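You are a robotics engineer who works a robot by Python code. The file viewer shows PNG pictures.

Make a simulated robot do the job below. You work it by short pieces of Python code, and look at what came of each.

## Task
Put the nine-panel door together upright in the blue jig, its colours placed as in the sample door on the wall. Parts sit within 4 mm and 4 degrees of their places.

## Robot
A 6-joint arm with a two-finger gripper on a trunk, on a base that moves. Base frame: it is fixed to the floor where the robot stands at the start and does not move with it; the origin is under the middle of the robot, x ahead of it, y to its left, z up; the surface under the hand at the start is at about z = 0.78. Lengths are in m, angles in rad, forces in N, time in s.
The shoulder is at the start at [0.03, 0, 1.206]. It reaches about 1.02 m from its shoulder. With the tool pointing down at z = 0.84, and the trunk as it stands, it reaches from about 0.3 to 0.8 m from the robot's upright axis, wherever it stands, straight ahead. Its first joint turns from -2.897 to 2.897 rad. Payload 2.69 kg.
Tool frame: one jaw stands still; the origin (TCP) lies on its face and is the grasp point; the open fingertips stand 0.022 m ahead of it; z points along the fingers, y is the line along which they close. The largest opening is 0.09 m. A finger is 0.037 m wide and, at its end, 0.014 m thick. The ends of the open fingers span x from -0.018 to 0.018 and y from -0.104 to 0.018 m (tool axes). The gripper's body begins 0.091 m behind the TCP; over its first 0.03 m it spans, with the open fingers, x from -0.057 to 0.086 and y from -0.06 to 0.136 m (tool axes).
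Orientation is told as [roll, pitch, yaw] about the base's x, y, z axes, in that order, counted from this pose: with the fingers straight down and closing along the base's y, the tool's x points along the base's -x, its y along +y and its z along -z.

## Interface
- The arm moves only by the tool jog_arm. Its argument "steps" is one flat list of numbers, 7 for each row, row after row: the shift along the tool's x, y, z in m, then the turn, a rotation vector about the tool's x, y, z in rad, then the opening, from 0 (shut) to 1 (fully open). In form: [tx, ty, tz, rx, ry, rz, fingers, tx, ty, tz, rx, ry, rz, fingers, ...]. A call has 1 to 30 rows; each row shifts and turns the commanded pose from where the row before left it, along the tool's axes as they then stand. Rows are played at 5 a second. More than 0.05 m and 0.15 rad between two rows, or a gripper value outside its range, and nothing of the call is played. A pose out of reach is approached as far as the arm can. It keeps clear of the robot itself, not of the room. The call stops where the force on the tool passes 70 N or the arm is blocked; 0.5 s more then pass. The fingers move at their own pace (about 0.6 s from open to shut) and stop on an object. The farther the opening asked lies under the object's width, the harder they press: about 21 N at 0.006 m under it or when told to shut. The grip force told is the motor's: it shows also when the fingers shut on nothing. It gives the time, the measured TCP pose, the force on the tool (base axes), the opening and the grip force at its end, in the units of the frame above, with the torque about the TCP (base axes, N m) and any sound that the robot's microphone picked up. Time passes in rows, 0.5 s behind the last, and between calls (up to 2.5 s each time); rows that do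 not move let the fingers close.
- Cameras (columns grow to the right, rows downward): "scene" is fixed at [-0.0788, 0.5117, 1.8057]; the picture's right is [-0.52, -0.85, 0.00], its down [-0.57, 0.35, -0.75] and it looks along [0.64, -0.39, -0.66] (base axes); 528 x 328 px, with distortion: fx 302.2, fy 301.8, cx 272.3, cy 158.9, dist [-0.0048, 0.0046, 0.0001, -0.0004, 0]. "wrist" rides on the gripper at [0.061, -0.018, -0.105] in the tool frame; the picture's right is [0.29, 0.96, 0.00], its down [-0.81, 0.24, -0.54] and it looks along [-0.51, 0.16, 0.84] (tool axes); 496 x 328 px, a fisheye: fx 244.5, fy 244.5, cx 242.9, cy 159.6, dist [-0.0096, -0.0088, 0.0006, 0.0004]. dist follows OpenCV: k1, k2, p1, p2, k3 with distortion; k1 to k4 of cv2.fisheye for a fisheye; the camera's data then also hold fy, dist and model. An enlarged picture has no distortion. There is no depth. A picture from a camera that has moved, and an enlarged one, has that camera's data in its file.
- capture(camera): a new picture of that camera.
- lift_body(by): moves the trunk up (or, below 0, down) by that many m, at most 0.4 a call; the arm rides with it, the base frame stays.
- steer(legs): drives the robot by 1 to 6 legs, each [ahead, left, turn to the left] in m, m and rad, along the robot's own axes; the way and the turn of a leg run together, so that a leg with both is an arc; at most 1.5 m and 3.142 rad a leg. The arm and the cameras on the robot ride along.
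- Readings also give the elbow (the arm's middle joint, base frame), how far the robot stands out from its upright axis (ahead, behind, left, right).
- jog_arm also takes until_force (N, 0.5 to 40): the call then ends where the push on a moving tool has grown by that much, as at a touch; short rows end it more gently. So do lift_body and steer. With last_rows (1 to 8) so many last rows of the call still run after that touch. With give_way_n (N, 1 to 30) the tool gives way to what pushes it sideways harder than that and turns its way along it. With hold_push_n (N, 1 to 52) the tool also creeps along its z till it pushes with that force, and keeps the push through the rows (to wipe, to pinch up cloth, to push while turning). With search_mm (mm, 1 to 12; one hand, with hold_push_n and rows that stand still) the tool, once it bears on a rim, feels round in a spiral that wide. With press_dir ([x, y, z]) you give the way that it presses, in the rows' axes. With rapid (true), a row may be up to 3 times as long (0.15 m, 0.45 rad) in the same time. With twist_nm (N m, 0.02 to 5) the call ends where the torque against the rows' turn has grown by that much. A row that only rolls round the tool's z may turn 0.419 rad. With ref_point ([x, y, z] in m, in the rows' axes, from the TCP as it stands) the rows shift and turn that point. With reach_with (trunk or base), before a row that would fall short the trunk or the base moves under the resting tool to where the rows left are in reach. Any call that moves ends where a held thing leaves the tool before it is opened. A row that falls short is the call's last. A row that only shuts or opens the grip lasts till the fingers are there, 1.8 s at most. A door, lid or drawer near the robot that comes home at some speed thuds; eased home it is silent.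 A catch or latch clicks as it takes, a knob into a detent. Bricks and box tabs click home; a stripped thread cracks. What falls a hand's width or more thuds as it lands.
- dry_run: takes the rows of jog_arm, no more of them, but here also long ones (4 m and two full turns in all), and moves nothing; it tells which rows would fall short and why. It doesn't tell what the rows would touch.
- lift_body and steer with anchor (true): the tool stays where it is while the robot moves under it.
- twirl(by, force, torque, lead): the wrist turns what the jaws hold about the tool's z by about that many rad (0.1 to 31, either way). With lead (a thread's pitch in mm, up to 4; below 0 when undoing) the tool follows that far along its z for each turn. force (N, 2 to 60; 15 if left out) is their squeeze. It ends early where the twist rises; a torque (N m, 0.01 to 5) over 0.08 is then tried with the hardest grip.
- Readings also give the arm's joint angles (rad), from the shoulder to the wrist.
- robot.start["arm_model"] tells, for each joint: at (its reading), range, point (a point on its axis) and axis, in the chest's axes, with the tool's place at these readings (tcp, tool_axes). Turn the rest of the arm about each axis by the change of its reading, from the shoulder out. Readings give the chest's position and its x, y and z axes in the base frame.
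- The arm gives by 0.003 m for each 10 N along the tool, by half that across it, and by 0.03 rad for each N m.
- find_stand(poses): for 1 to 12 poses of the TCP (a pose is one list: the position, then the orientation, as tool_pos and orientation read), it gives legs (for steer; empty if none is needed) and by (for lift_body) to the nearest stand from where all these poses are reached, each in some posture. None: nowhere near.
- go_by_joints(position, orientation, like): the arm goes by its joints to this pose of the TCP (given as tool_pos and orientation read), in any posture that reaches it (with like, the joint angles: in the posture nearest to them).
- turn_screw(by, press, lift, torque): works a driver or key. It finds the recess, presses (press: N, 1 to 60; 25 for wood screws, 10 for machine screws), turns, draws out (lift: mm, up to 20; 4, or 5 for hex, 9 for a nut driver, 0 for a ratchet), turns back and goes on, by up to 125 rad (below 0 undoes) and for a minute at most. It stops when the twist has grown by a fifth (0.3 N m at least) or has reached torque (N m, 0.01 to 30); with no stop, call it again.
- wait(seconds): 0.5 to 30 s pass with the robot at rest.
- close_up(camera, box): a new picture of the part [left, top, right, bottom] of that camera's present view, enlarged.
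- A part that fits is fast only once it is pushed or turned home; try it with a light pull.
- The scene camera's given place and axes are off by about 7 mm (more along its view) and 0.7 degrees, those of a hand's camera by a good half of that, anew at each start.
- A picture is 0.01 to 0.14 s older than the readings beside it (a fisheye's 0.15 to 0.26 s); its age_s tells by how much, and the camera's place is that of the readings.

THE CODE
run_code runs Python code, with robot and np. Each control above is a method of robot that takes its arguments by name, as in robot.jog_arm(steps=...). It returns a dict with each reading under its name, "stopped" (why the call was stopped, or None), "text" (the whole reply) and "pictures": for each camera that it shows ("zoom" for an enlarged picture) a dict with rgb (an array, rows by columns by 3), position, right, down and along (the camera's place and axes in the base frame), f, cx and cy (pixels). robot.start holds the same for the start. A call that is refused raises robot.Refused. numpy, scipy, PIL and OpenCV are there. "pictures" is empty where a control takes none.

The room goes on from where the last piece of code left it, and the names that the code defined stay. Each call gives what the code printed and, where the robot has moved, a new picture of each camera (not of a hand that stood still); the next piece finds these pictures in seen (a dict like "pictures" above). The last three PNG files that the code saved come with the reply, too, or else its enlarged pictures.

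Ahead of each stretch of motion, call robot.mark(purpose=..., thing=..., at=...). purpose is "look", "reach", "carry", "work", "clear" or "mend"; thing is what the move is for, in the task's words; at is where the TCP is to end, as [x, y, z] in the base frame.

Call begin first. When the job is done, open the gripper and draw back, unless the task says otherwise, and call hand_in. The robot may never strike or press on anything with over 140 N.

Request:
begin()

```text
The code runs in /workdir/runs/start0.
time: 0.0
tool_pos: [0.5051, -0.165, 1.0725]
orientation: [-0.001, 0.003, 0.0]
wrist_force: [0.4, 0.2, -0.2]
wrist_torque: [0.01, -0.02, -0.02]
opening: 0.0899
grip_force: 0.0
joint angles: [0.335, 0.447, 0.0, 1.927, 0.0, 0.766, -0.335]
elbow: [0.2295, -0.0684, 1.5536]
trunk travel left (down, up): [-0.275, 0.265]
robot x, y, heading: [0.0016, -0.0001, -0.001]
stands out: [0.575, 0.27, 0.27, 0.272]
chest position: [0.0029, -0.0011, 1.2064]
chest axes: [[1.0, 0.0, -0.0028], [0.0, 1.0, 0.0008], [0.0028, -0.0008, 1.0]]
at 0 s; pictures: scene, wrist
```

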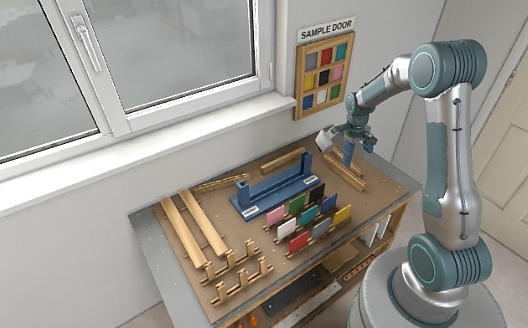

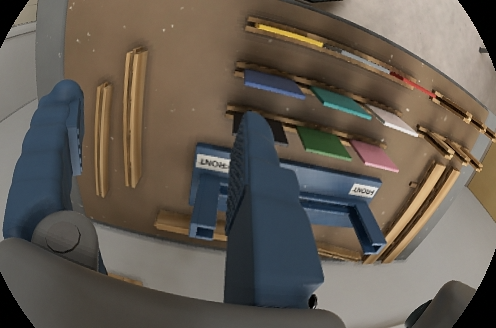

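```python
import numpy as np
from PIL import Image
print(robot.start.keys())
for k,v in robot.start.items():
    if k!='pictures': print(k, v)
for c,p in robot.start['pictures'].items():
    print(c,{k:v for k,v in p.items() if k!='rgb'})
def zoom(cam,box,name):
    r=robot.close_up(camera=cam,box=box)
    p=r['pictures']['zoom']
    Image.fromarray(p['rgb']).save(name)
    print(name,p['rgb'].shape,{k:v for k,v in p.items() if k!='rgb'})
    return p
z1=zoom('scene',[280,10,380,125],'z1.png')
z2=zoom('scene',[130,130,410,328],'z2.png')
z3=zoom('scene',[220,140,340,225],'z3.png')
```

```text
dict_keys(['stopped', 'text', 'time', 'tool_pos', 'orientation', 'wrist_force', 'wrist_torque', 'opening', 'grip_force', 'joint angles', 'elbow', 'trunk travel left (down, up)', 'robot x, y, heading', 'stands out', 'chest position', 'chest axes', 'pictures', 'arm_model'])
stopped None
text time: 0.0
tool_pos: [0.5051, -0.165, 1.0725]
orientation: [-0.001, 0.003, 0.0]
wrist_force: [0.4, 0.2, -0.2]
wrist_torque: [0.01, -0.02, -0.02]
opening: 0.0899
grip_force: 0.0
joint angles: [0.335, 0.447, 0.0, 1.927, 0.0, 0.766, -0.335]
elbow: [0.2295, -0.0684, 1.5536]
trunk travel left (down, up): [-0.275, 0.265]
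robot x, y, heading: [0.0016, -0.0001, -0.001]
stands out: [0.575, 0.27, 0.27, 0.272]
chest position: [0.0029, -0.0011, 1.2064]
chest axes: [[1.0, 0.0, -0.0028], [0.0, 1.0, 0.0008], [0.0028, -0.0008, 1.0]]
time 0.0
tool_pos [0.5051, -0.165, 1.0725]
orientation [-0.001, 0.003, 0.0]
wrist_force [0.4, 0.2, -0.2]
wrist_torque [0.01, -0.02, -0.02]
opening 0.0899
grip_force 0.0
joint angles [0.335, 0.447, 0.0, 1.927, 0.0, 0.766, -0.335]
elbow [0.2295, -0.0684, 1.5536]
trunk travel left (down, up) [-0.275, 0.265]
robot x, y, heading [0.0016, -0.0001, -0.001]
stands out [0.575, 0.27, 0.27, 0.272]
chest position [0.0029, -0.0011, 1.2064]
chest axes [[1.0, 0.0, -0.0028], [0.0, 1.0, 0.0008], [0.0028, -0.0008, 1.0]]
arm_model {'at': [0.33528, 0.44698, 0.0, 1.92737, 0.0007, 0.7655, -0.3358], 'range': [[-2.86234, 2.86234], [-1.46608, 2.05949], [0.0, 0.0], [0.03491, 2.56563], [-2.86234, 2.86234], [-2.00713, 2.00713], [-3.00197, 3.00197]], 'point': [[0.0271, 0.0009, -0.1724], [0.0267, 0.001, 0.0007], [0.076, -0.0162, 0.1106], [0.2249, -0.0681, 0.35], [0.3305, -0.1049, 0.2915], [0.4979, -0.1632, 0.1088], [0.4982, -0.1633, 0.0388]], 'axis': [[0.0028, -0.0008, -1.0], [0.3291, 0.9443, 0.0001], [0.0, 0.0, 0.0], [0.3291, 0.9443, 0.0001], [0.6574, -0.229, -0.7179], [0.3295, 0.9441, 0.0005], [0.0045, -0.001, -1.0]], 'slides': [False, False, False, False, False, False, False], 'tcp': [0.4989, -0.1635, -0.1292], 'tool_axes': [[-1.0, 0.0, -0.0045], [0.0, 1.0, -0.001], [0.0045, -0.001, -1.0]]}
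scene {'position': array([-0.0788,  0.5117,  1.8057]), 'right': array([-0.5222, -0.8528,  0.    ]), 'down': array([-0.567 ,  0.3472, -0.7469]), 'along': array([ 0.637 , -0.3901, -0.6649]), 'f': 302.2, 'cx': 272.3, 'cy': 158.9, 'fy': 301.8, 'dist': array([-0.0048,  0.0046,  0.0001, -0.0004,  0.    ]), 'model': 'radial', 'age_s': 0.036}
wrist {'position': array([ 0.4443, -0.183 ,  1.1787]), 'right': array([-0.2878,  0.9577,  0.0015]), 'down': array([0.8092, 0.2424, 0.5352]), 'along': array([ 0.5122,  0.1553, -0.8447]), 'f': 244.5, 'cx': 242.9, 'cy': 159.6, 'fy': 244.5, 'dist': array([-0.0096, -0.0088,  0.0006,  0.0004]), 'model': 'fisheye', 'age_s': 0.211}
z1.png (328, 528, 3) {'position': array([-0.0788,  0.5117,  1.8057]), 'right': array([-0.5222, -0.8528,  0.    ]), 'down': array([-0.567 ,  0.3472, -0.7469]), 'along': array([ 0.637 , -0.3901, -0.6649]), 'f': 860.2, 'cx': 99.4, 'cy': 425.0, 'age_s': 0.036}
z2.png (328, 528, 3) {'position': array([-0.0788,  0.5117,  1.8057]), 'right': array([-0.5222, -0.8528,  0.    ]), 'down': array([-0.567 ,  0.3472, -0.7469]), 'along': array([ 0.637 , -0.3901, -0.6649]), 'f': 499.9, 'cx': 267.5, 'cy': 47.8, 'age_s': 0.036}
z3.png (328, 528, 3) {'position': array([-0.0788,  0.5117,  1.8057]), 'right': array([-0.5222, -0.8528,  0.    ]), 'down': array([-0.567 ,  0.3472, -0.7469]), 'along': array([ 0.637 , -0.3901, -0.6649]), 'f': 1165.3, 'cx': 234.0, 'cy': 73.0, 'age_s': 0.036}
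at 0 s; pictures: z1.png, z2.png, z3.png
```

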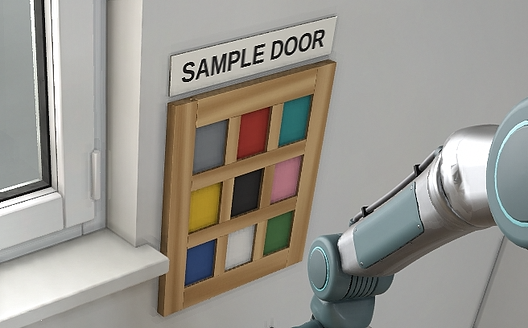

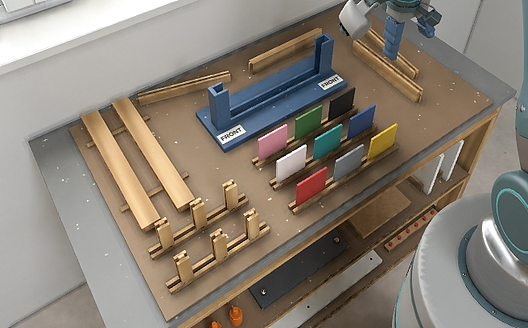

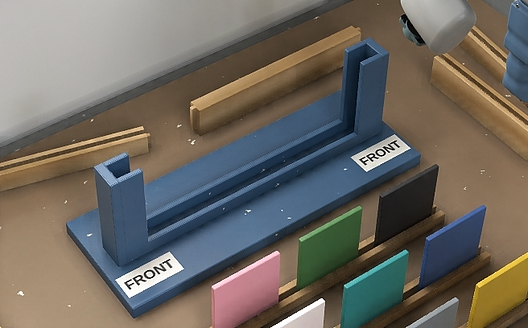

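```python
def zoom(cam,box,name,up=2):
    r=robot.close_up(camera=cam,box=box)
    p=r['pictures']['zoom']
    im=Image.fromarray(p['rgb'])
    if up!=1: im=im.resize((im.width*up,im.height*up),Image.BICUBIC)
    im.save(name)
    print(name,p['rgb'].shape,{k:p[k] for k in ('f','cx','cy')})
    return p
Z={}
Z['sample']=zoom('scene',[275,25,375,125],'z1.png')
Z['munt']=zoom('scene',[185,232,288,308],'z2.png')
Z['stiles']=zoom('scene',[145,170,265,275],'z3.png')
```

```text
z1.png (328, 528, 3) {'f': 989.8, 'cx': 91.0, 'cy': 439.6}
z2.png (328, 528, 3) {'f': 1302.6, 'cx': 418.1, 'cy': -315.9}
z3.png (328, 528, 3) {'f': 943.2, 'cx': 474.1, 'cy': -34.6}
at 0 s; pictures: z1.png, z2.png, z3.png
```

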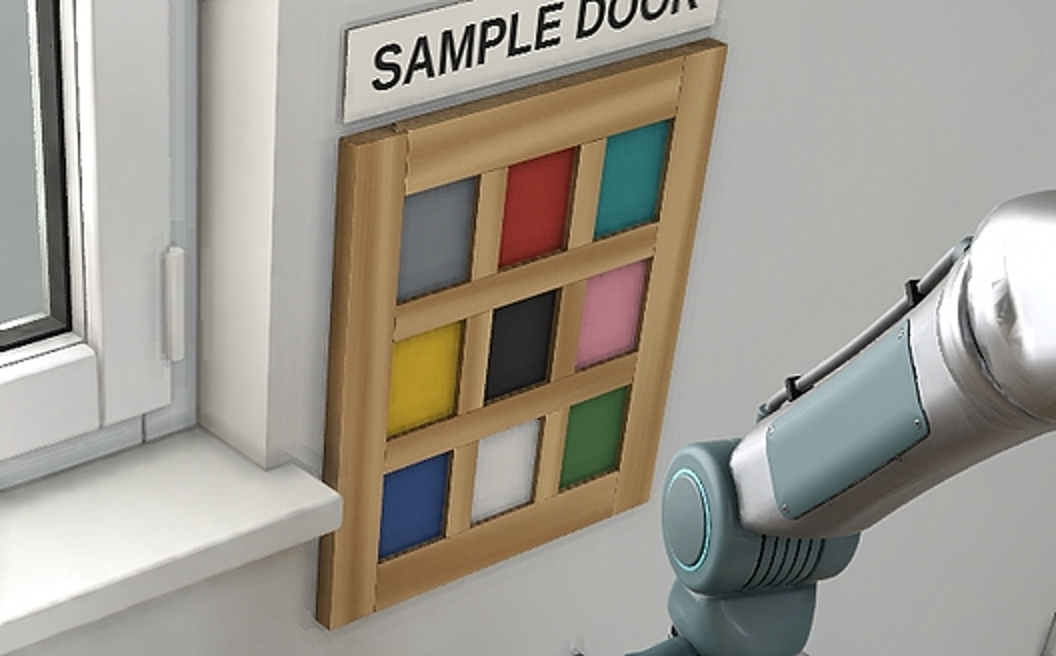

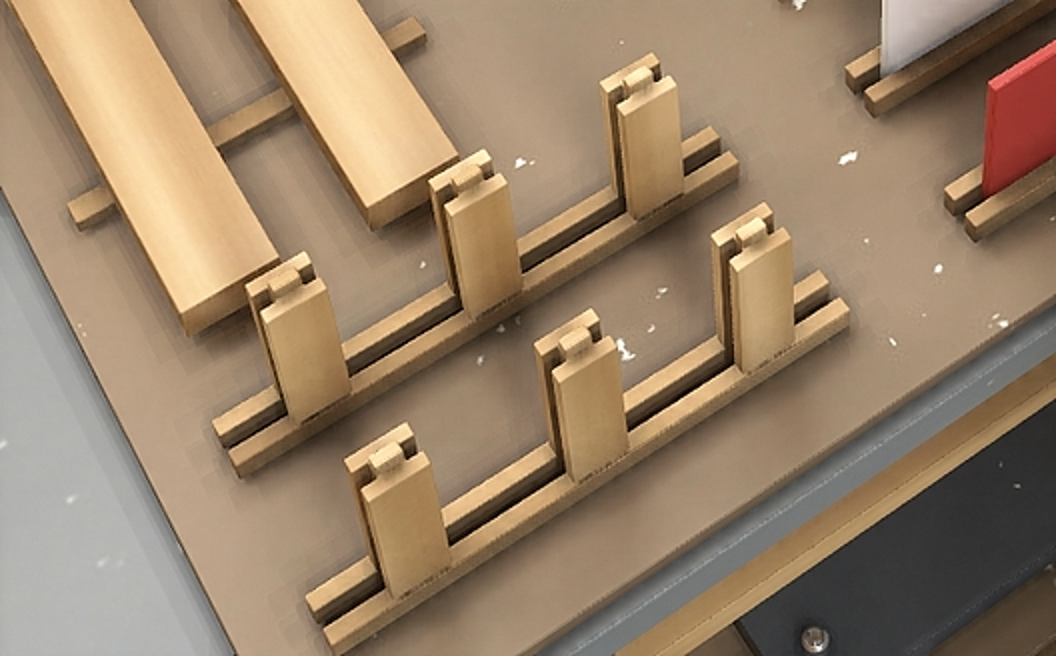

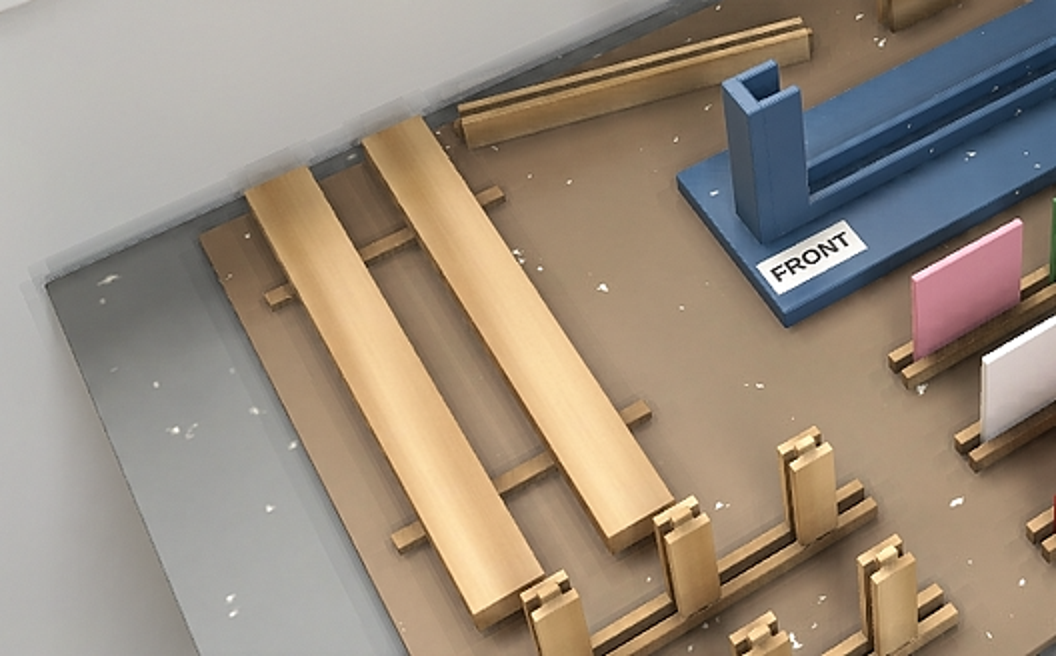

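```python
Z['railsR']=zoom('scene',[300,140,388,195],'z1.png')
Z['railB']=zoom('scene',[240,135,328,190],'z2.png')
Z['railL']=zoom('scene',[180,160,268,215],'z3.png')
```

```text
z1.png (328, 528, 3) {'f': 1800.3, 'cx': -163.7, 'cy': 112.8}
z2.png (328, 528, 3) {'f': 1803.0, 'cx': 194.0, 'cy': 142.6}
z3.png (328, 528, 3) {'f': 1800.3, 'cx': 551.6, 'cy': -6.6}
at 0 s; pictures: z1.png, z2.png, z3.png
```

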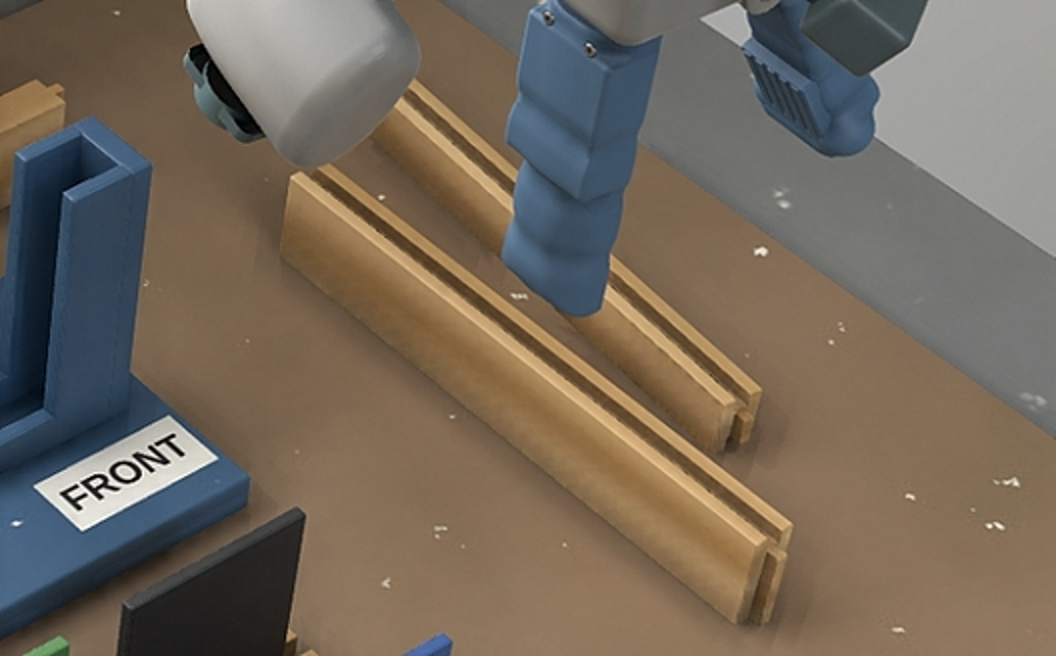

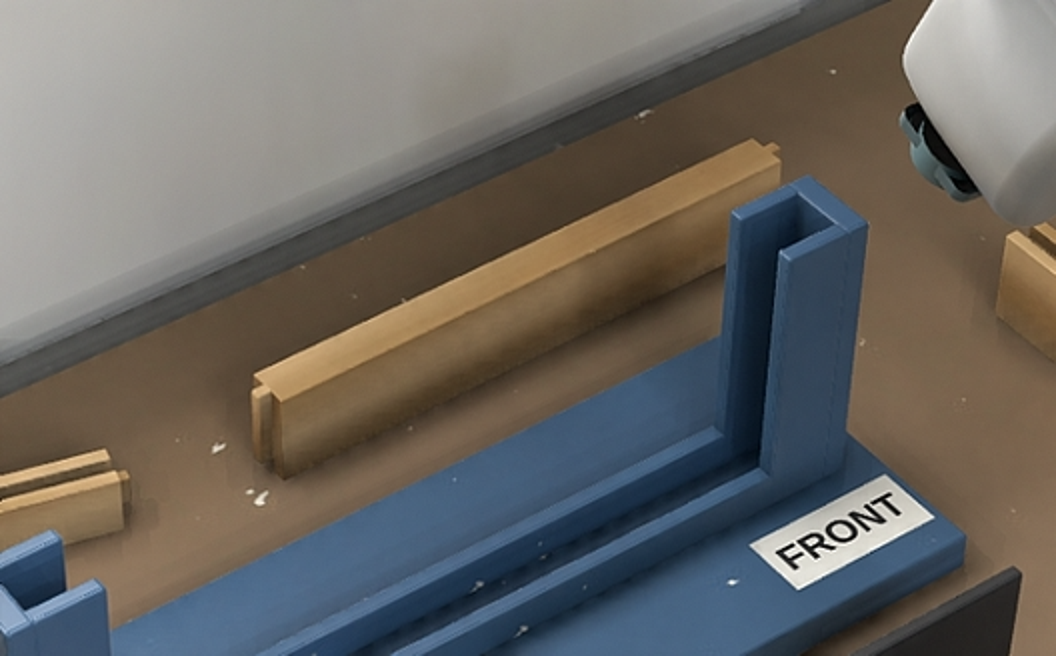

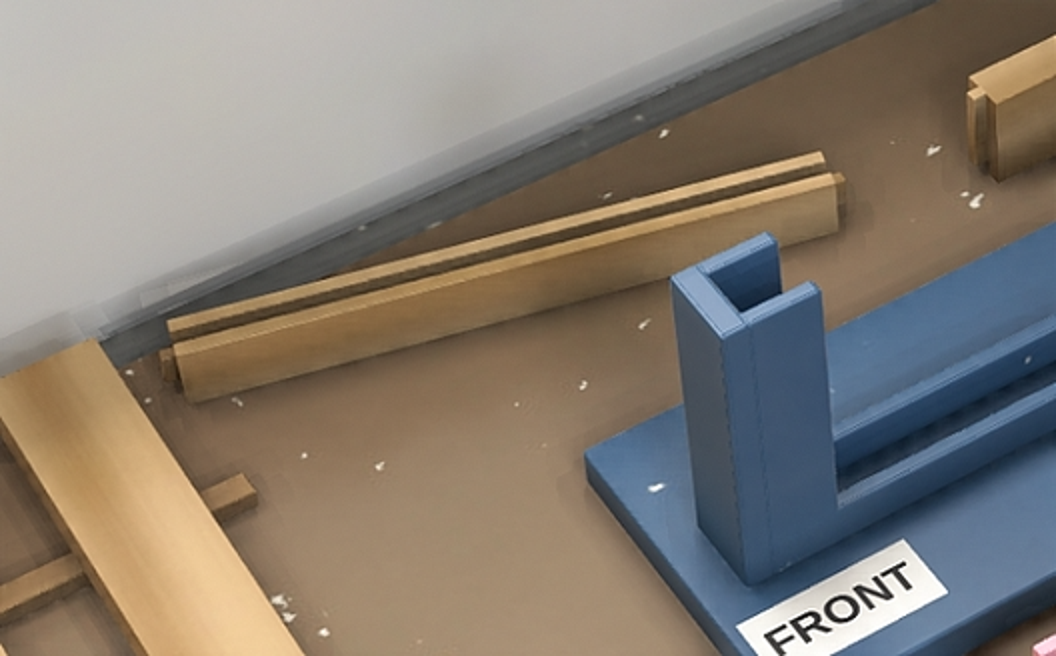

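```python
Z['wR']=zoom('wrist',[60,35,200,205],'z1.png')
Z['wJ']=zoom('wrist',[150,130,400,280],'z2.png')
Z['wP']=zoom('wrist',[220,0,470,180],'z3.png')
for k in ['wR','wJ','wP']: print({a:b for a,b in Z[k].items() if a!='rgb'})
```

```text
z1.png (496, 496, 3) {'f': 509.7, 'cx': 568.8, 'cy': 374.9}
z2.png (496, 496, 3) {'f': 385.2, 'cx': 169.6, 'cy': 150.3}
z3.png (496, 496, 3) {'f': 218.6, 'cx': 27.1, 'cy': 468.6}
{'position': array([ 0.4443, -0.183 ,  1.1787]), 'right': array([-0.2878,  0.9577,  0.0015]), 'down': array([0.8092, 0.2424, 0.5352]), 'along': array([ 0.5122,  0.1553, -0.8447]), 'f': 509.7, 'cx': 568.8, 'cy': 374.9, 'age_s': 0.211}
{'position': array([ 0.4443, -0.183 ,  1.1787]), 'right': array([-0.2878,  0.9577,  0.0015]), 'down': array([0.8092, 0.2424, 0.5352]), 'along': array([ 0.5122,  0.1553, -0.8447]), 'f': 385.2, 'cx': 169.6, 'cy': 150.3, 'age_s': 0.211}
{'position': array([ 0.4443, -0.183 ,  1.1787]), 'right': array([-0.2878,  0.9577,  0.0015]), 'down': array([0.8092, 0.2424, 0.5352]), 'along': array([ 0.5122,  0.1553, -0.8447]), 'f': 218.6, 'cx': 27.1, 'cy': 468.6, 'age_s': 0.211}
at 0 s; pictures: z1.png, z2.png, z3.png
```

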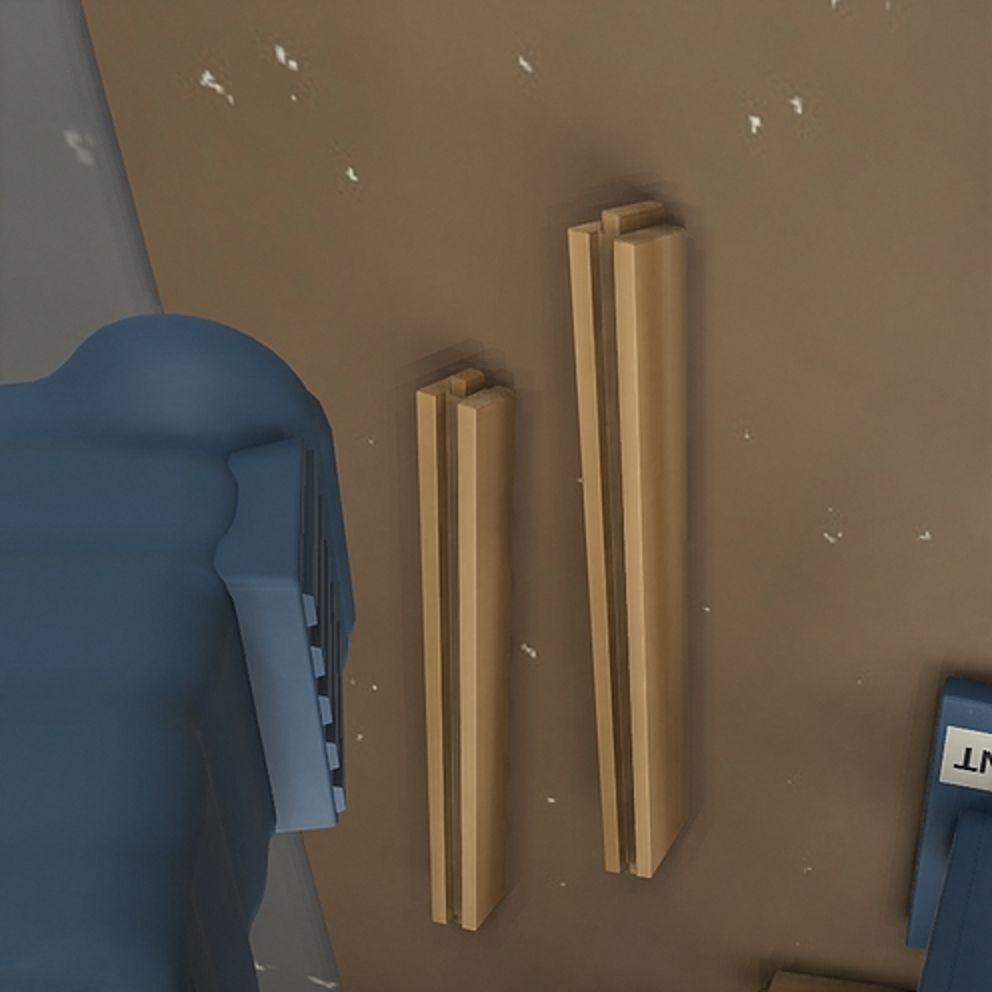

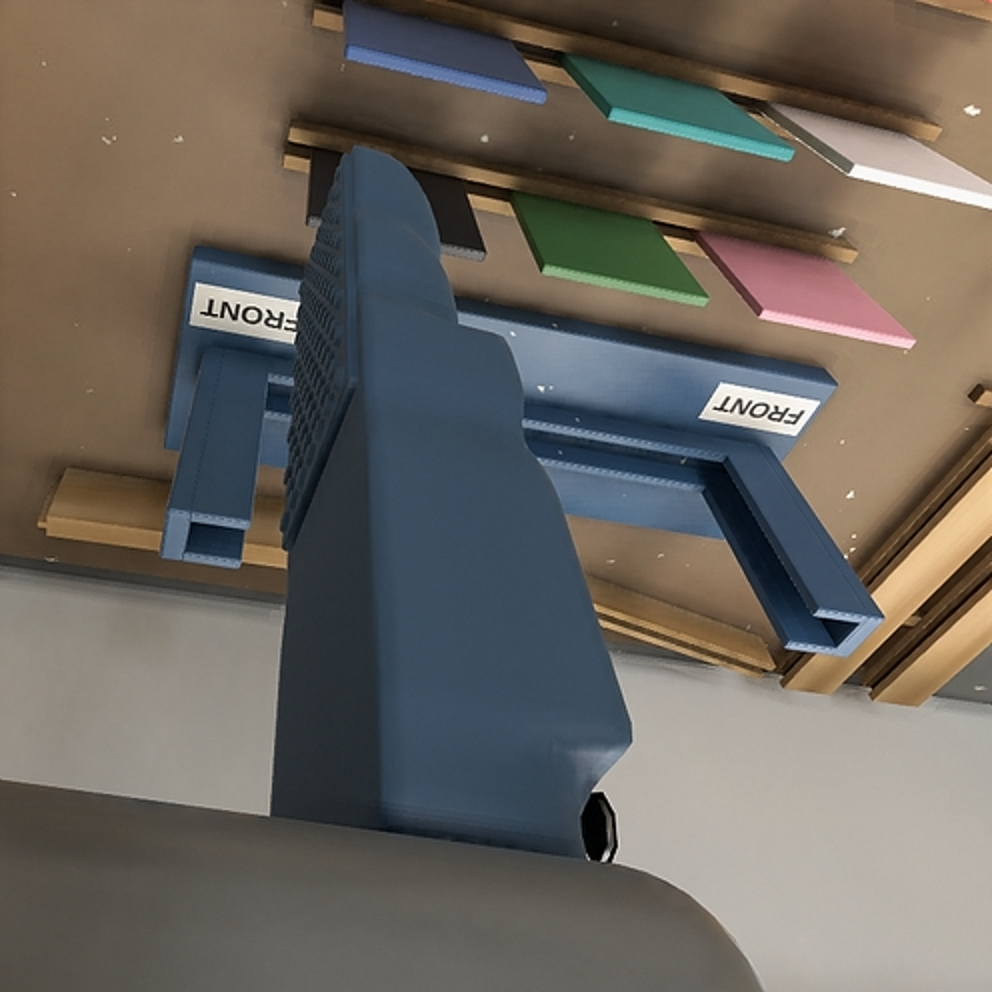

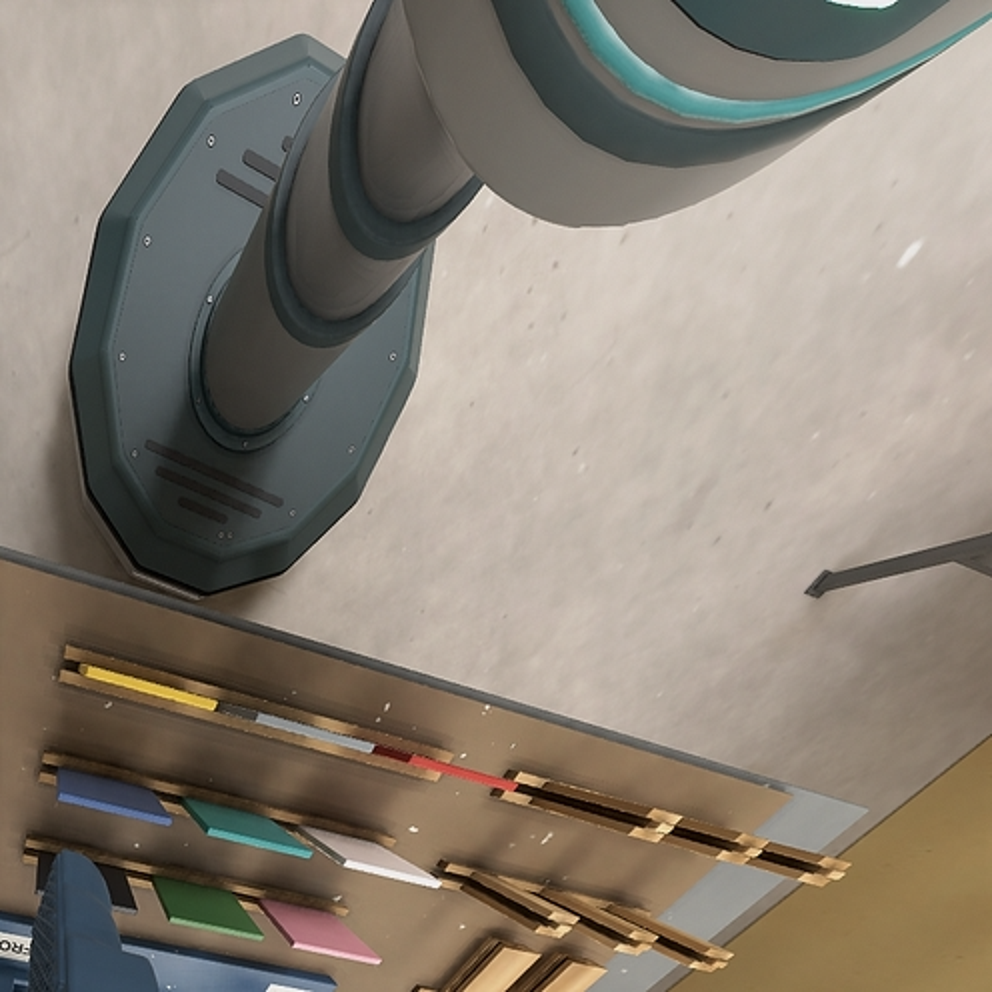

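```python
import cv2
from scipy.spatial.transform import Rotation as Rot
np.set_printoptions(precision=4,suppress=True,linewidth=150)
def ray(p,u,v):
    x=(u-p['cx'])/p['f']; y=(v-p['cy'])/p.get('fy',p['f'])
    if p.get('model')=='fisheye':
        K=np.array([[p['f'],0,p['cx']],[0,p['fy'],p['cy']],[0,0,1]])
        x,y=cv2.fisheye.undistortPoints(np.array([[[u,v]]],float),K,np.array(p['dist'],float))[0,0]
    elif p.get('model')=='radial':
        K=np.array([[p['f'],0,p['cx']],[0,p['fy'],p['cy']],[0,0,1]])
        x,y=cv2.undistortPoints(np.array([[[u,v]]],float),K,np.array(p['dist'],float))[0,0]
    d=p['along']+x*p['right']+y*p['down']
    return np.array(p['position'],float),d/np.linalg.norm(d)
def up2(u,v,s=2): return ((u+.5)/s-.5,(v+.5)/s-.5)
def hit(p,u,v,z,s=2,ax=2):
    o,d=ray(p,*up2(u,v,s)); return o+d*(z-o[ax])/d[ax]
def tri(*obs):
    A=np.zeros((3,3));b=np.zeros(3);R=[]
    for p,u,v,*s in obs:
        o,d=ray(p,*up2(u,v,*s));M=np.eye(3)-np.outer(d,d);A+=M;b+=M@o;R.append((o,M))
    X=np.linalg.solve(A,b)
    return X,[round(float(np.linalg.norm(M@(X-o)))*1000,1) for o,M in R]
Z['grip']=zoom('scene',[305,105,393,175],'z1.png')
Z['jigL']=zoom('scene',[215,170,303,225],'z2.png')
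Z['pan']=zoom('scene',[258,178,362,262],'z3.png')
# rough points
print('bottom rail near-top',tri((Z['railsR'],765,537),(Z['wR'],617,241)))
print('bottom rail near-top2',tri((Z['railsR'],793,522),(Z['wR'],569,229)))
print('bottom rail far-top',tri((Z['railsR'],290,176),(Z['wR'],652,878)))
print('bottom rail near-bot',tri((Z['railsR'],738,624),(Z['wR'],686,229)))
print('mid rail',tri((Z['railsR'],722,408),(Z['wR'],476,405)))
print('speck',tri((Z['railsR'],760,251),(Z['wR'],351,174)))
print('speck',tri((Z['railsR'],519,296),(Z['wR'],529,651)))
print('jig corner',tri((Z['railB'],965,535),(Z['wJ'],193,260)))
```

```text
z1.png (328, 528, 3) {'f': 1414.8, 'cx': -95.7, 'cy': 252.9}
z2.png (328, 528, 3) {'f': 1800.3, 'cx': 343.1, 'cy': -66.1}
z3.png (328, 528, 3) {'f': 1178.0, 'cx': 116.7, 'cy': -74.7}
bottom rail near-top (array([ 0.529 , -0.3499,  0.7836]), [7.8, 7.8])
bottom rail near-top2 (array([ 0.531 , -0.3678,  0.7798]), [7.8, 7.8])
bottom rail far-top (array([ 0.7571, -0.2968,  0.8381]), [11.5, 11.5])
bottom rail near-bot (array([ 0.5258, -0.3424,  0.7414]), [8.9, 8.9])
mid rail (array([ 0.6143, -0.4169,  0.7499]), [8.8, 8.8])
speck (array([ 0.496 , -0.2884,  0.99  ]), [13.4, 13.4])
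speck (array([ 0.7057, -0.3833,  0.7681]), [13.0, 13.0])
jig corner (array([ 0.6637, -0.2023,  0.7908]), [11.5, 11.5])
at 0 s; pictures: z1.png, z2.png, z3.png
```

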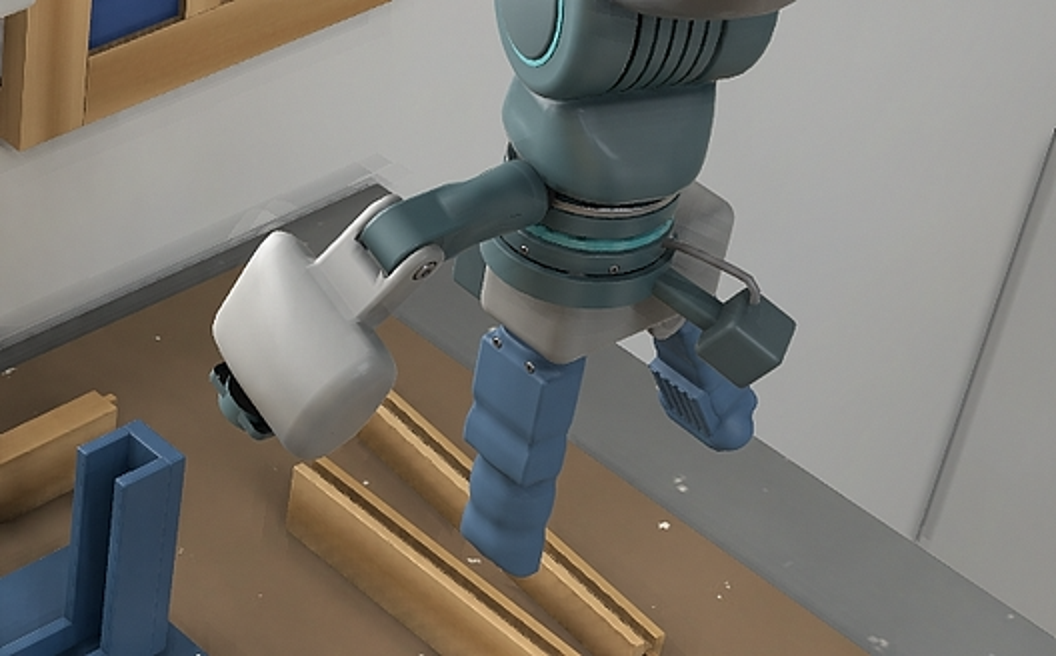

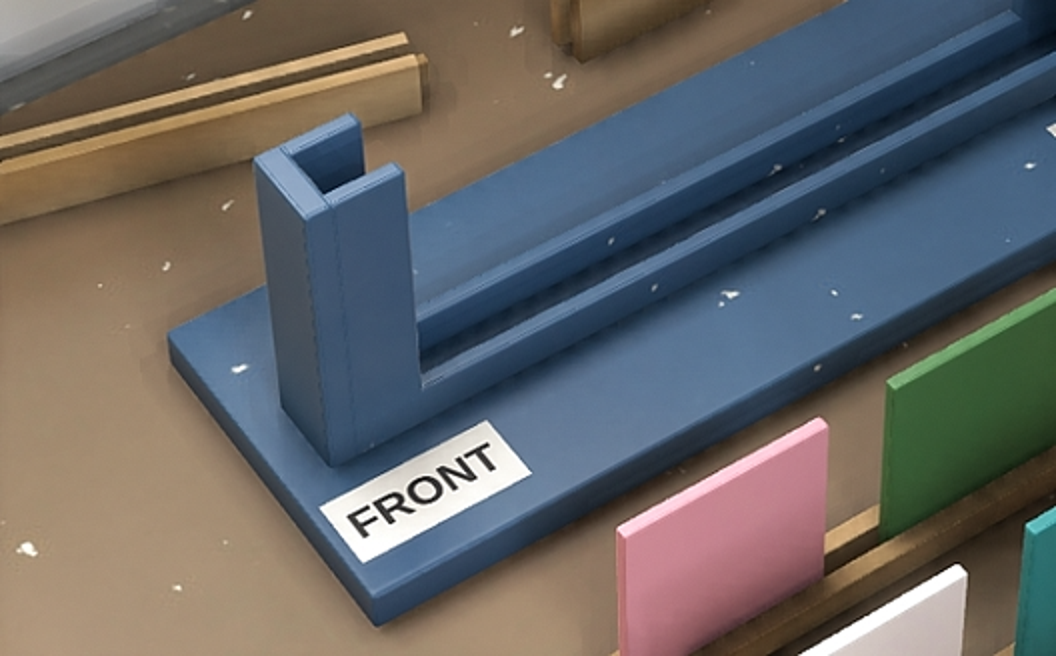

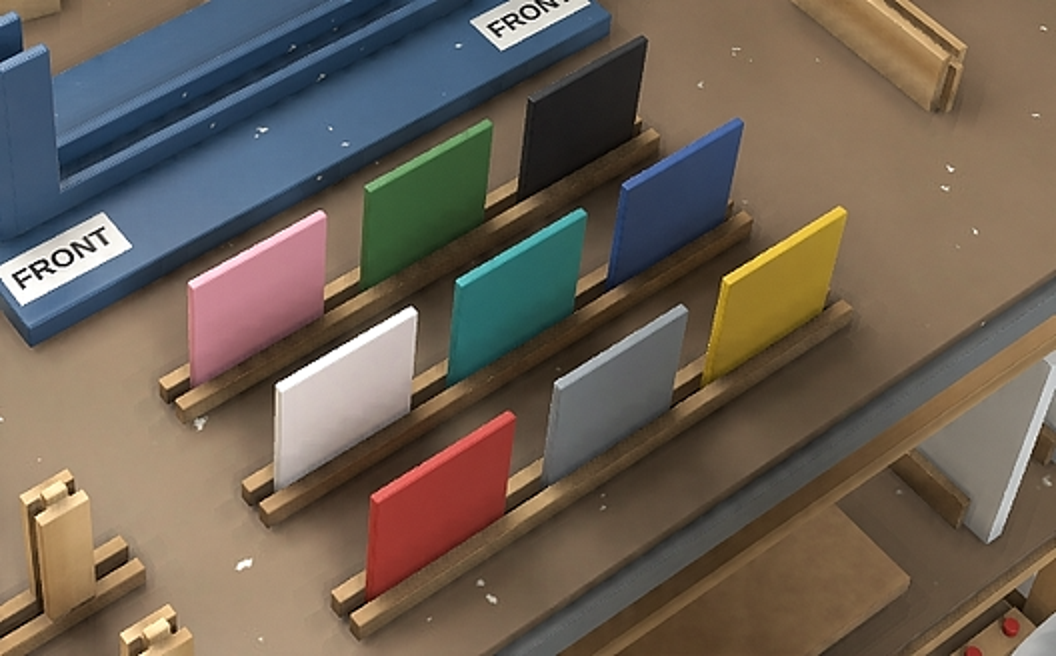

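```python
import pickle,time
def tiles(cam,x0,y0,x1,y1,w,h,ov=6):
    out=[]
    nx=int(np.ceil((x1-x0-ov)/(w-ov)));ny=int(np.ceil((y1-y0-ov)/(h-ov)))
    for j in range(ny):
        for i in range(nx):
            l=int(round(x0+(x1-x0-w)*i/max(nx-1,1)));t=int(round(y0+(y1-y0-h)*j/max(ny-1,1)))
            r=robot.close_up(camera=cam,box=[l,t,l+w,t+h]);out.append(r['pictures']['zoom'])
    return out
t=time.time()
S0=tiles('scene',122,128,428,328,88,55)
print(len(S0),time.time()-t)
W0=tiles('wrist',50,0,496,285,82,82)
print(len(W0),time.time()-t)
def proj(p,X):
    D=np.asarray(X)-p['position'];z=D@p['along']
    return p['cx']+p['f']*(D@p['right'])/z,p['cy']+p['f']*(D@p['down'])/z,z
def sample(pics,X,cam=None):
    H,W=X.shape[:2];out=np.zeros((H,W,3),np.uint8);best=np.full((H,W),-1e9)
    for p in pics:
        q=dict(p); 
        if cam: q.update(cam)
        u,v,z=proj(q,X);h,w=p['rgb'].shape[:2]
        m=np.minimum(np.minimum(u,w-1-u),np.minimum(v,h-1-v));ok=(z>0)&(m>=0)
        sc=np.where(ok,np.minimum(m,12)*p['f']+m,-1e9);sel=ok&(sc>best)
        if sel.any():
            im=cv2.remap(p['rgb'],u.astype(np.float32),v.astype(np.float32),cv2.INTER_CUBIC)
            out[sel]=im[sel];best[sel]=sc[sel]
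    return out
def topview(pics,z,x0,x1,y0,y1,res=0.001,cam=None):
    xs=np.arange(x1,x0,-res);ys=np.arange(y1,y0,-res)
    X=np.stack([*np.meshgrid(xs,ys,indexing='ij'),np.full((len(xs),len(ys)),z)],-1)
    return sample(pics,X,cam)
Image.fromarray(topview(S0,0.78,0.3,1.05,-0.6,0.6)).save('z1.png')
Image.fromarray(topview(W0,0.78,0.3,1.05,-0.6,0.6)).save('z2.png')
```

```text
16 7.909035921096802
24 23.403919458389282
at 0 s; pictures: z1.png, z2.png
```

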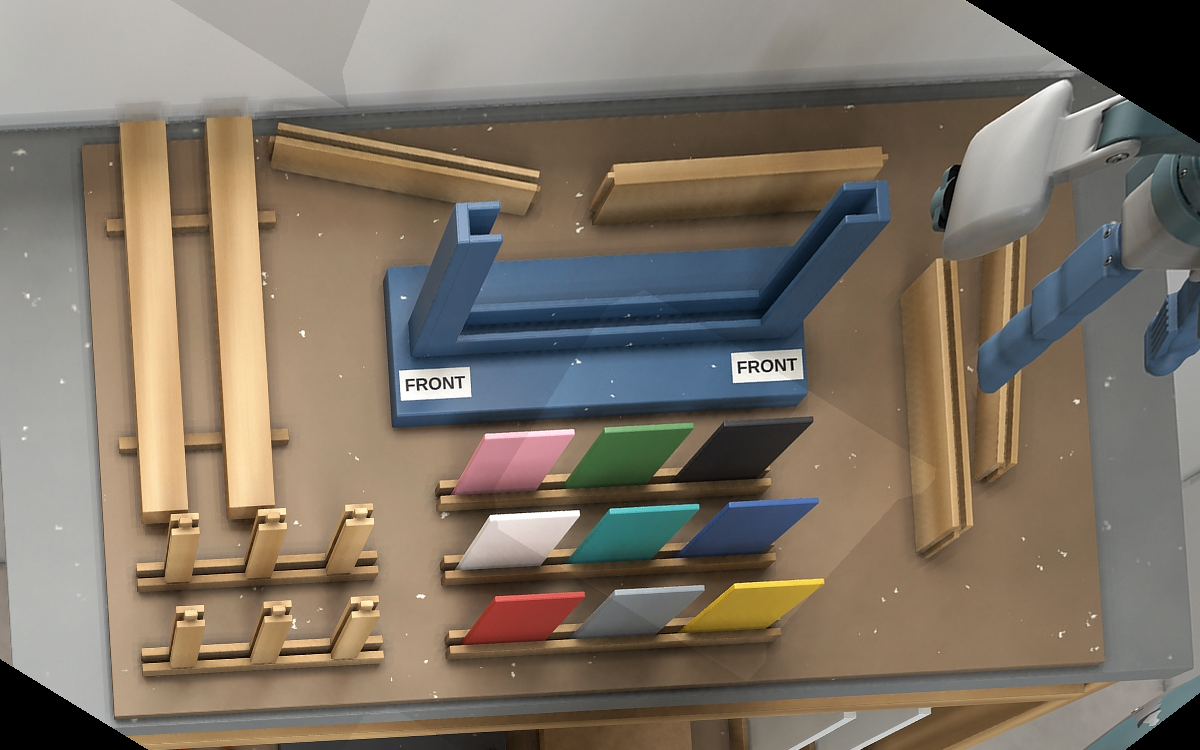

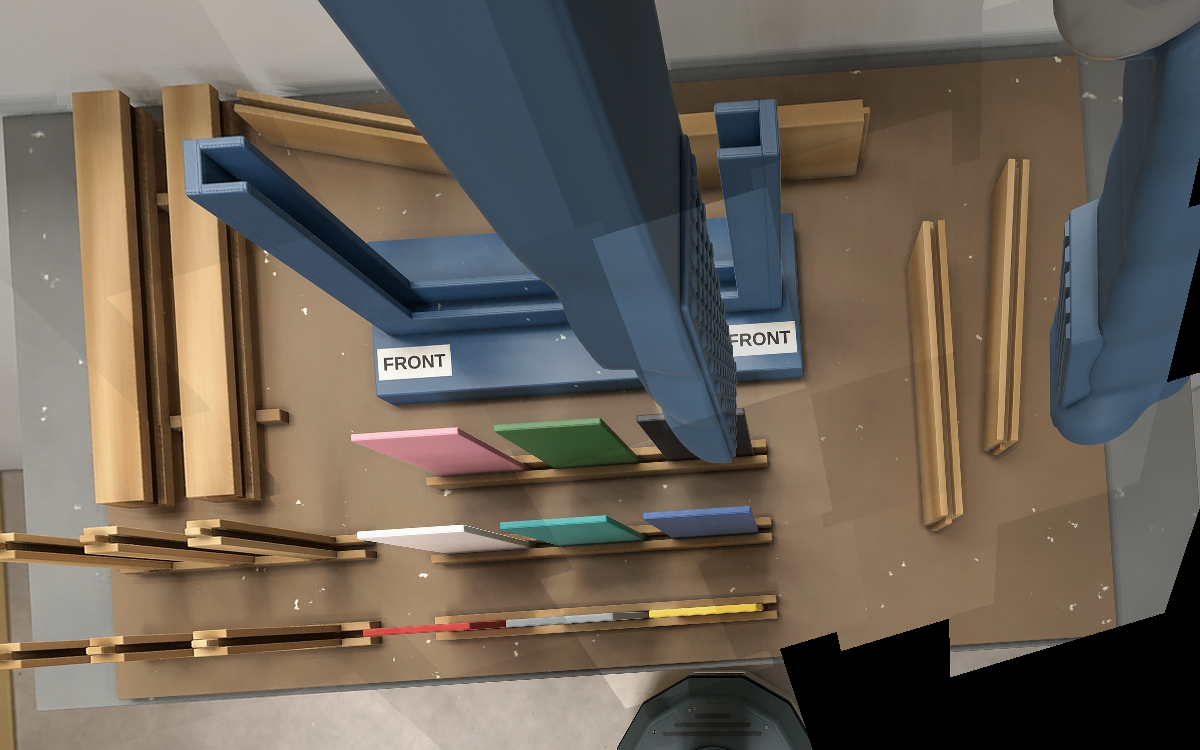

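```python
from scipy.optimize import least_squares
def blob(pics,x,y,z,r=0.008,res=0.00025,cam=None):
    for it in range(2):
        im=topview(pics,z,x-r,x+r,y-r,y+r,res,cam).astype(float).min(2)
        bg=np.median(im);w=np.clip(im-bg-0.35*(im.max()-bg),0,None)
        if w.sum()==0: return None
        ii,jj=np.indices(im.shape)
        x,y=x+r-res*(w*ii).sum()/w.sum(),y+r-res*(w*jj).sum()/w.sum()
    return np.array([x,y,z]),im.max()-bg
def camdir(p,X):
    D=X-p['position'];D=D/np.linalg.norm(D);return np.array([D@p['right'],D@p['down'],D@p['along']])
def px2dir(p,u,v,s=2):
    o,d=ray(p,*up2(u,v,s));return np.array([d@p['right'],d@p['down'],d@p['along']])
pairs=[((302,333),(304,315)),((265,278),(266,255)),((272,297),(274,274)),((420,596),(424,575)),((294,623),(296,603)),((394,680),(398,660)),((442,514),(446,494)),((824,523),(829,498)),((885,594),(891,572)),((897,587),(903,564)),((970,583),(977,559)),((1036,579),(1046,554)),((1063,552),(1074,527)),((1076,401),(1084,374)),((849,107),(856,72)),((966,359),(971,331))]
OBS=[] # (view, pointname, dir in camera axes)
for i,(a,b) in enumerate(pairs):
    A,ca=blob(S0,1.05-a[1]*.001,0.6-a[0]*.001,0.78,r=0.006);B,cb=blob(W0,1.05-b[1]*.001,0.6-b[0]*.001,0.78,r=0.006)
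    print(i,A,B,(B-A)[:2]*1000,ca,cb)
    OBS+= [('S','sp%d'%i,camdir(S0[0],A)),('W0','sp%d'%i,camdir(W0[0],B))]
def R_of(o): return Rot.from_euler('xyz',o).as_matrix()@np.diag([-1.,1,-1])
st=robot.start
R=R_of(st['orientation']);p=W0[0]
print(R.T@(p['position']-st['tool_pos']),R.T@p['right'],R.T@p['down'],R.T@p['along'])
print(st['tool_pos'],st['orientation'])
```

```text
0 [0.7171 0.2976 0.78  ] [0.7396 0.2955 0.78  ] [22.4911 -2.104 ] 137.0 129.0
1 [0.7728 0.3362 0.78  ] [0.794  0.3343 0.78  ] [21.1994 -1.8861] 93.0 153.0
2 [0.7542 0.3279 0.78  ] [0.7766 0.3258 0.78  ] [22.3763 -2.0332] 148.0 128.0
3 [0.4542 0.1796 0.78  ] [0.4752 0.177  0.78  ] [21.0294 -2.5937] 134.0 132.0
4 [0.4264 0.3063 0.78  ] [0.4459 0.304  0.78  ] [19.4725 -2.325 ] 137.0 153.0
5 [0.3711 0.2089 0.78  ] [0.3907 0.2065 0.78  ] [19.6888 -2.4428] 133.0 128.0
6 [0.5346 0.1566 0.78  ] [0.5564 0.1543 0.78  ] [21.7882 -2.2132] 122.0 116.0
7 [ 0.5281 -0.2281  0.78  ] [ 0.5463 -0.222   0.78  ] [18.2603  6.0875] 3.0 4.0
8 [ 0.4507 -0.2828  0.78  ] [ 0.4768 -0.2901  0.78  ] [26.0276 -7.3223] 125.0 116.0
9 [ 0.4595 -0.2955  0.78  ] [ 0.4858 -0.3031  0.78  ] [26.3295 -7.5612] 162.0 124.0
10 [ 0.4636 -0.3672  0.78  ] [ 0.4908 -0.3761  0.78  ] [27.1612 -8.9274] 119.0 106.0
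11 [ 0.4653 -0.4362  0.78  ] [ 0.4891 -0.4459  0.78  ] [23.8285 -9.664 ] 2.0 3.0
12 [ 0.4965 -0.4634  0.78  ] [ 0.5254 -0.4743  0.78  ] [ 28.9233 -10.8794] 144.0 115.0
13 [ 0.649  -0.4764  0.78  ] [ 0.677 -0.48   0.78 ] [28.0386 -3.6499] 146.0 2.0
14 [ 0.9438 -0.2493  0.78  ] [ 0.9785 -0.2559  0.78  ] [34.6861 -6.6166] 105.0 70.0
15 [ 0.6901 -0.3591  0.78  ] [ 0.7131 -0.3783  0.78  ] [ 22.9693 -19.2025] 30.0 111.0
[ 0.0611 -0.0181 -0.106 ] [ 0.2878  0.9577 -0.0016] [-0.8076  0.2419 -0.5379] [-0.5147  0.1561  0.843 ]
[0.5051, -0.165, 1.0725] [-0.001, 0.003, 0.0]
at 0 s; pictures: none, as the robot has not moved
```

```python
from scipy import ndimage as ndi
def specks(pics,z=0.78,box=(0.3,1.05,-0.6,0.6),res=0.0005,cam=None,thr=45):
    im=topview(pics,z,*box,res,cam).astype(float)
    g=im.min(2);bgc=np.stack([cv2.medianBlur(im[...,k].astype(np.uint8),41) for k in range(3)],-1).astype(float)
    d=g-bgc.min(2)
    lab,n=ndi.label(ndi.binary_dilation(d>thr*0.6,iterations=3));out=[]
    for i,sl in enumerate(ndi.find_objects(lab)):
        m=lab[sl]==i+1;dd=d[sl]*m
        if dd.max()<thr or max(m.shape)*res>0.02: continue
        r0,r1,c0,c1=sl[0].start-4,sl[0].stop+4,sl[1].start-4,sl[1].stop+4
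        if r0<0 or c0<0 or r1>g.shape[0] or c1>g.shape[1]: continue
        ring=np.concatenate([im[r0,c0:c1],im[r1-1,c0:c1],im[r0:r1,c0],im[r0:r1,c1-1]])
        c=ring.mean(0)
        if ring.std(0).max()>9 or not (c[0]>c[1]>c[2] and c[0]<185 and 12<c[0]-c[2]<65): continue
        w=np.clip(dd-0.35*dd.max(),0,None);ii,jj=np.indices(w.shape)
        out.append([box[1]-res*(sl[0].start+(w*ii).sum()/w.sum()),box[3]-res*(sl[1].start+(w*jj).sum()/w.sum()),z,dd.max(),w.sum()])
    return np.array(out)
sa=specks(S0);sb=specks(W0);print(len(sa),len(sb))
OBS=[];k=0
for a in sa:
    off=np.array([0.0235-0.0095*a[1]+0.012*(a[0]-0.55),-0.005+0.011*a[1]])
    d=np.linalg.norm(sb[:,:2]-a[:2]-off,axis=1);j=d.argmin()
    if d[j]<0.005:
        print(k,a,(sb[j]-a)[:2]*1000,sb[j,3:])
        OBS+=[('S','sp%d'%k,camdir(S0[0],a[:3])),('W0','sp%d'%k,camdir(W0[0],sb[j,:3]))];k+=1
```

```text
52 53
0 [  0.9236  -0.3408   0.78    88.     665.    ] [35.9886 -8.5105] [ 81.   548.65]
1 [   0.8294    0.1653    0.78    118.     1129.2   ] [25.9393 -2.4719] [ 98.  929.2]
2 [  0.8174   0.224    0.78    66.     236.9   ] [24.9136 -2.0951] [ 63.  172.5]
3 [   0.8129    0.1984    0.78    118.     1083.4   ] [25.2388 -2.272 ] [103.   936.45]
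4 [   0.7542    0.3279    0.78    146.     1461.9   ] [22.3793 -2.0198] [ 129.   1590.75]
5 [   0.7171    0.2976    0.78    138.     5535.    ] [22.4957 -2.0965] [ 128.  5140.2]
6 [  0.6834   0.2367   0.78    50.     150.    ] [22.9404 -2.2472] [ 49.   105.95]
7 [  0.6742   0.2596   0.78   125.     618.25  ] [22.5469 -2.1379] [106.  616.1]
8 [  0.6409  -0.2983   0.78    79.     374.95  ] [29.7064 -7.4824] [ 90. 272.]
9 [   0.5948   -0.2526    0.78     99.     1210.45  ] [28.418  -6.8887] [ 82.  746.7]
10 [   0.5839   -0.2161    0.78     98.     1021.2   ] [27.756  -6.3677] [ 78.  748.4]
11 [  0.5633  -0.2887   0.78    66.     253.7   ] [28.328 -7.572] [ 61.   162.85]
12 [  0.5591   0.237    0.78    75.     165.    ] [21.7025 -2.2422] [ 61.  145.2]
13 [   0.5277    0.3041    0.78    127.     2987.1   ] [20.4323 -2.2099] [ 131. 3022.]
14 [   0.5117   -0.423     0.78    124.     1249.2   ] [ 28.9237 -10.2252] [ 117.  1157.5]
15 [   0.4965   -0.4633    0.78    138.     2651.8   ] [ 28.8768 -10.9283] [ 115.  2301.5]
16 [  0.4937  -0.4386   0.78    60.     239.    ] [ 28.6232 -10.5722] [ 75.  168.5]
17 [   0.4828   -0.4398    0.78    154.     2381.7   ] [ 28.5003 -10.5665] [ 116. 2164.]
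18 [   0.4636   -0.3672    0.78    121.     1014.5   ] [27.174  -8.9334] [100. 907.]
19 [   0.4594   -0.2955    0.78    162.     1783.    ] [26.3509 -7.5615] [ 124. 1752.]
20 [   0.4542    0.1796    0.78    134.     6576.7   ] [21.0205 -2.5718] [ 132. 6459.]
21 [   0.4507   -0.2828    0.78    123.     1520.15  ] [26.0304 -7.3189] [ 115.   1150.75]
22 [  0.4414   0.2797   0.78   116.     751.    ] [19.6862 -2.3807] [119.   749.45]
23 [   0.4342   -0.4931    0.78    141.     2550.    ] [ 28.1566 -11.6491] [ 114.  2515.3]
24 [  0.4287   0.292    0.78   100.     644.    ] [19.4393 -2.4309] [100. 634.]
25 [  0.4189  -0.2749   0.78   141.     797.35  ] [25.3291 -7.1676] [115.   769.25]
26 [   0.416    -0.4603    0.78    148.     3386.8   ] [ 27.3494 -11.0592] [ 112. 3177.]
27 [  0.4161   0.1939   0.78    87.     244.95  ] [20.4486 -2.5217] [ 88.  217.6]
28 [   0.4016   -0.4943    0.78    133.     2022.    ] [ 27.3542 -11.8532] [ 107.   1868.95]
29 [   0.3891    0.1744    0.78    131.     1897.    ] [20.1877 -2.4303] [ 129.  1871.3]
30 [   0.376     0.0874    0.78    117.     2540.95  ] [20.8733 -2.9148] [  98.  2477.8]
31 [  0.3746   0.1912   0.78    46.     113.3   ] [19.7809 -2.3832] [53.  94.7]
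32 [  0.3711   0.2089   0.78   131.     749.    ] [19.6742 -2.4443] [127.   754.45]
33 [  0.3616   0.4467   0.78    51.     127.35  ] [17.121  -2.6168] [ 52.  130.2]
at 0 s; pictures: none, as the robot has not moved
```

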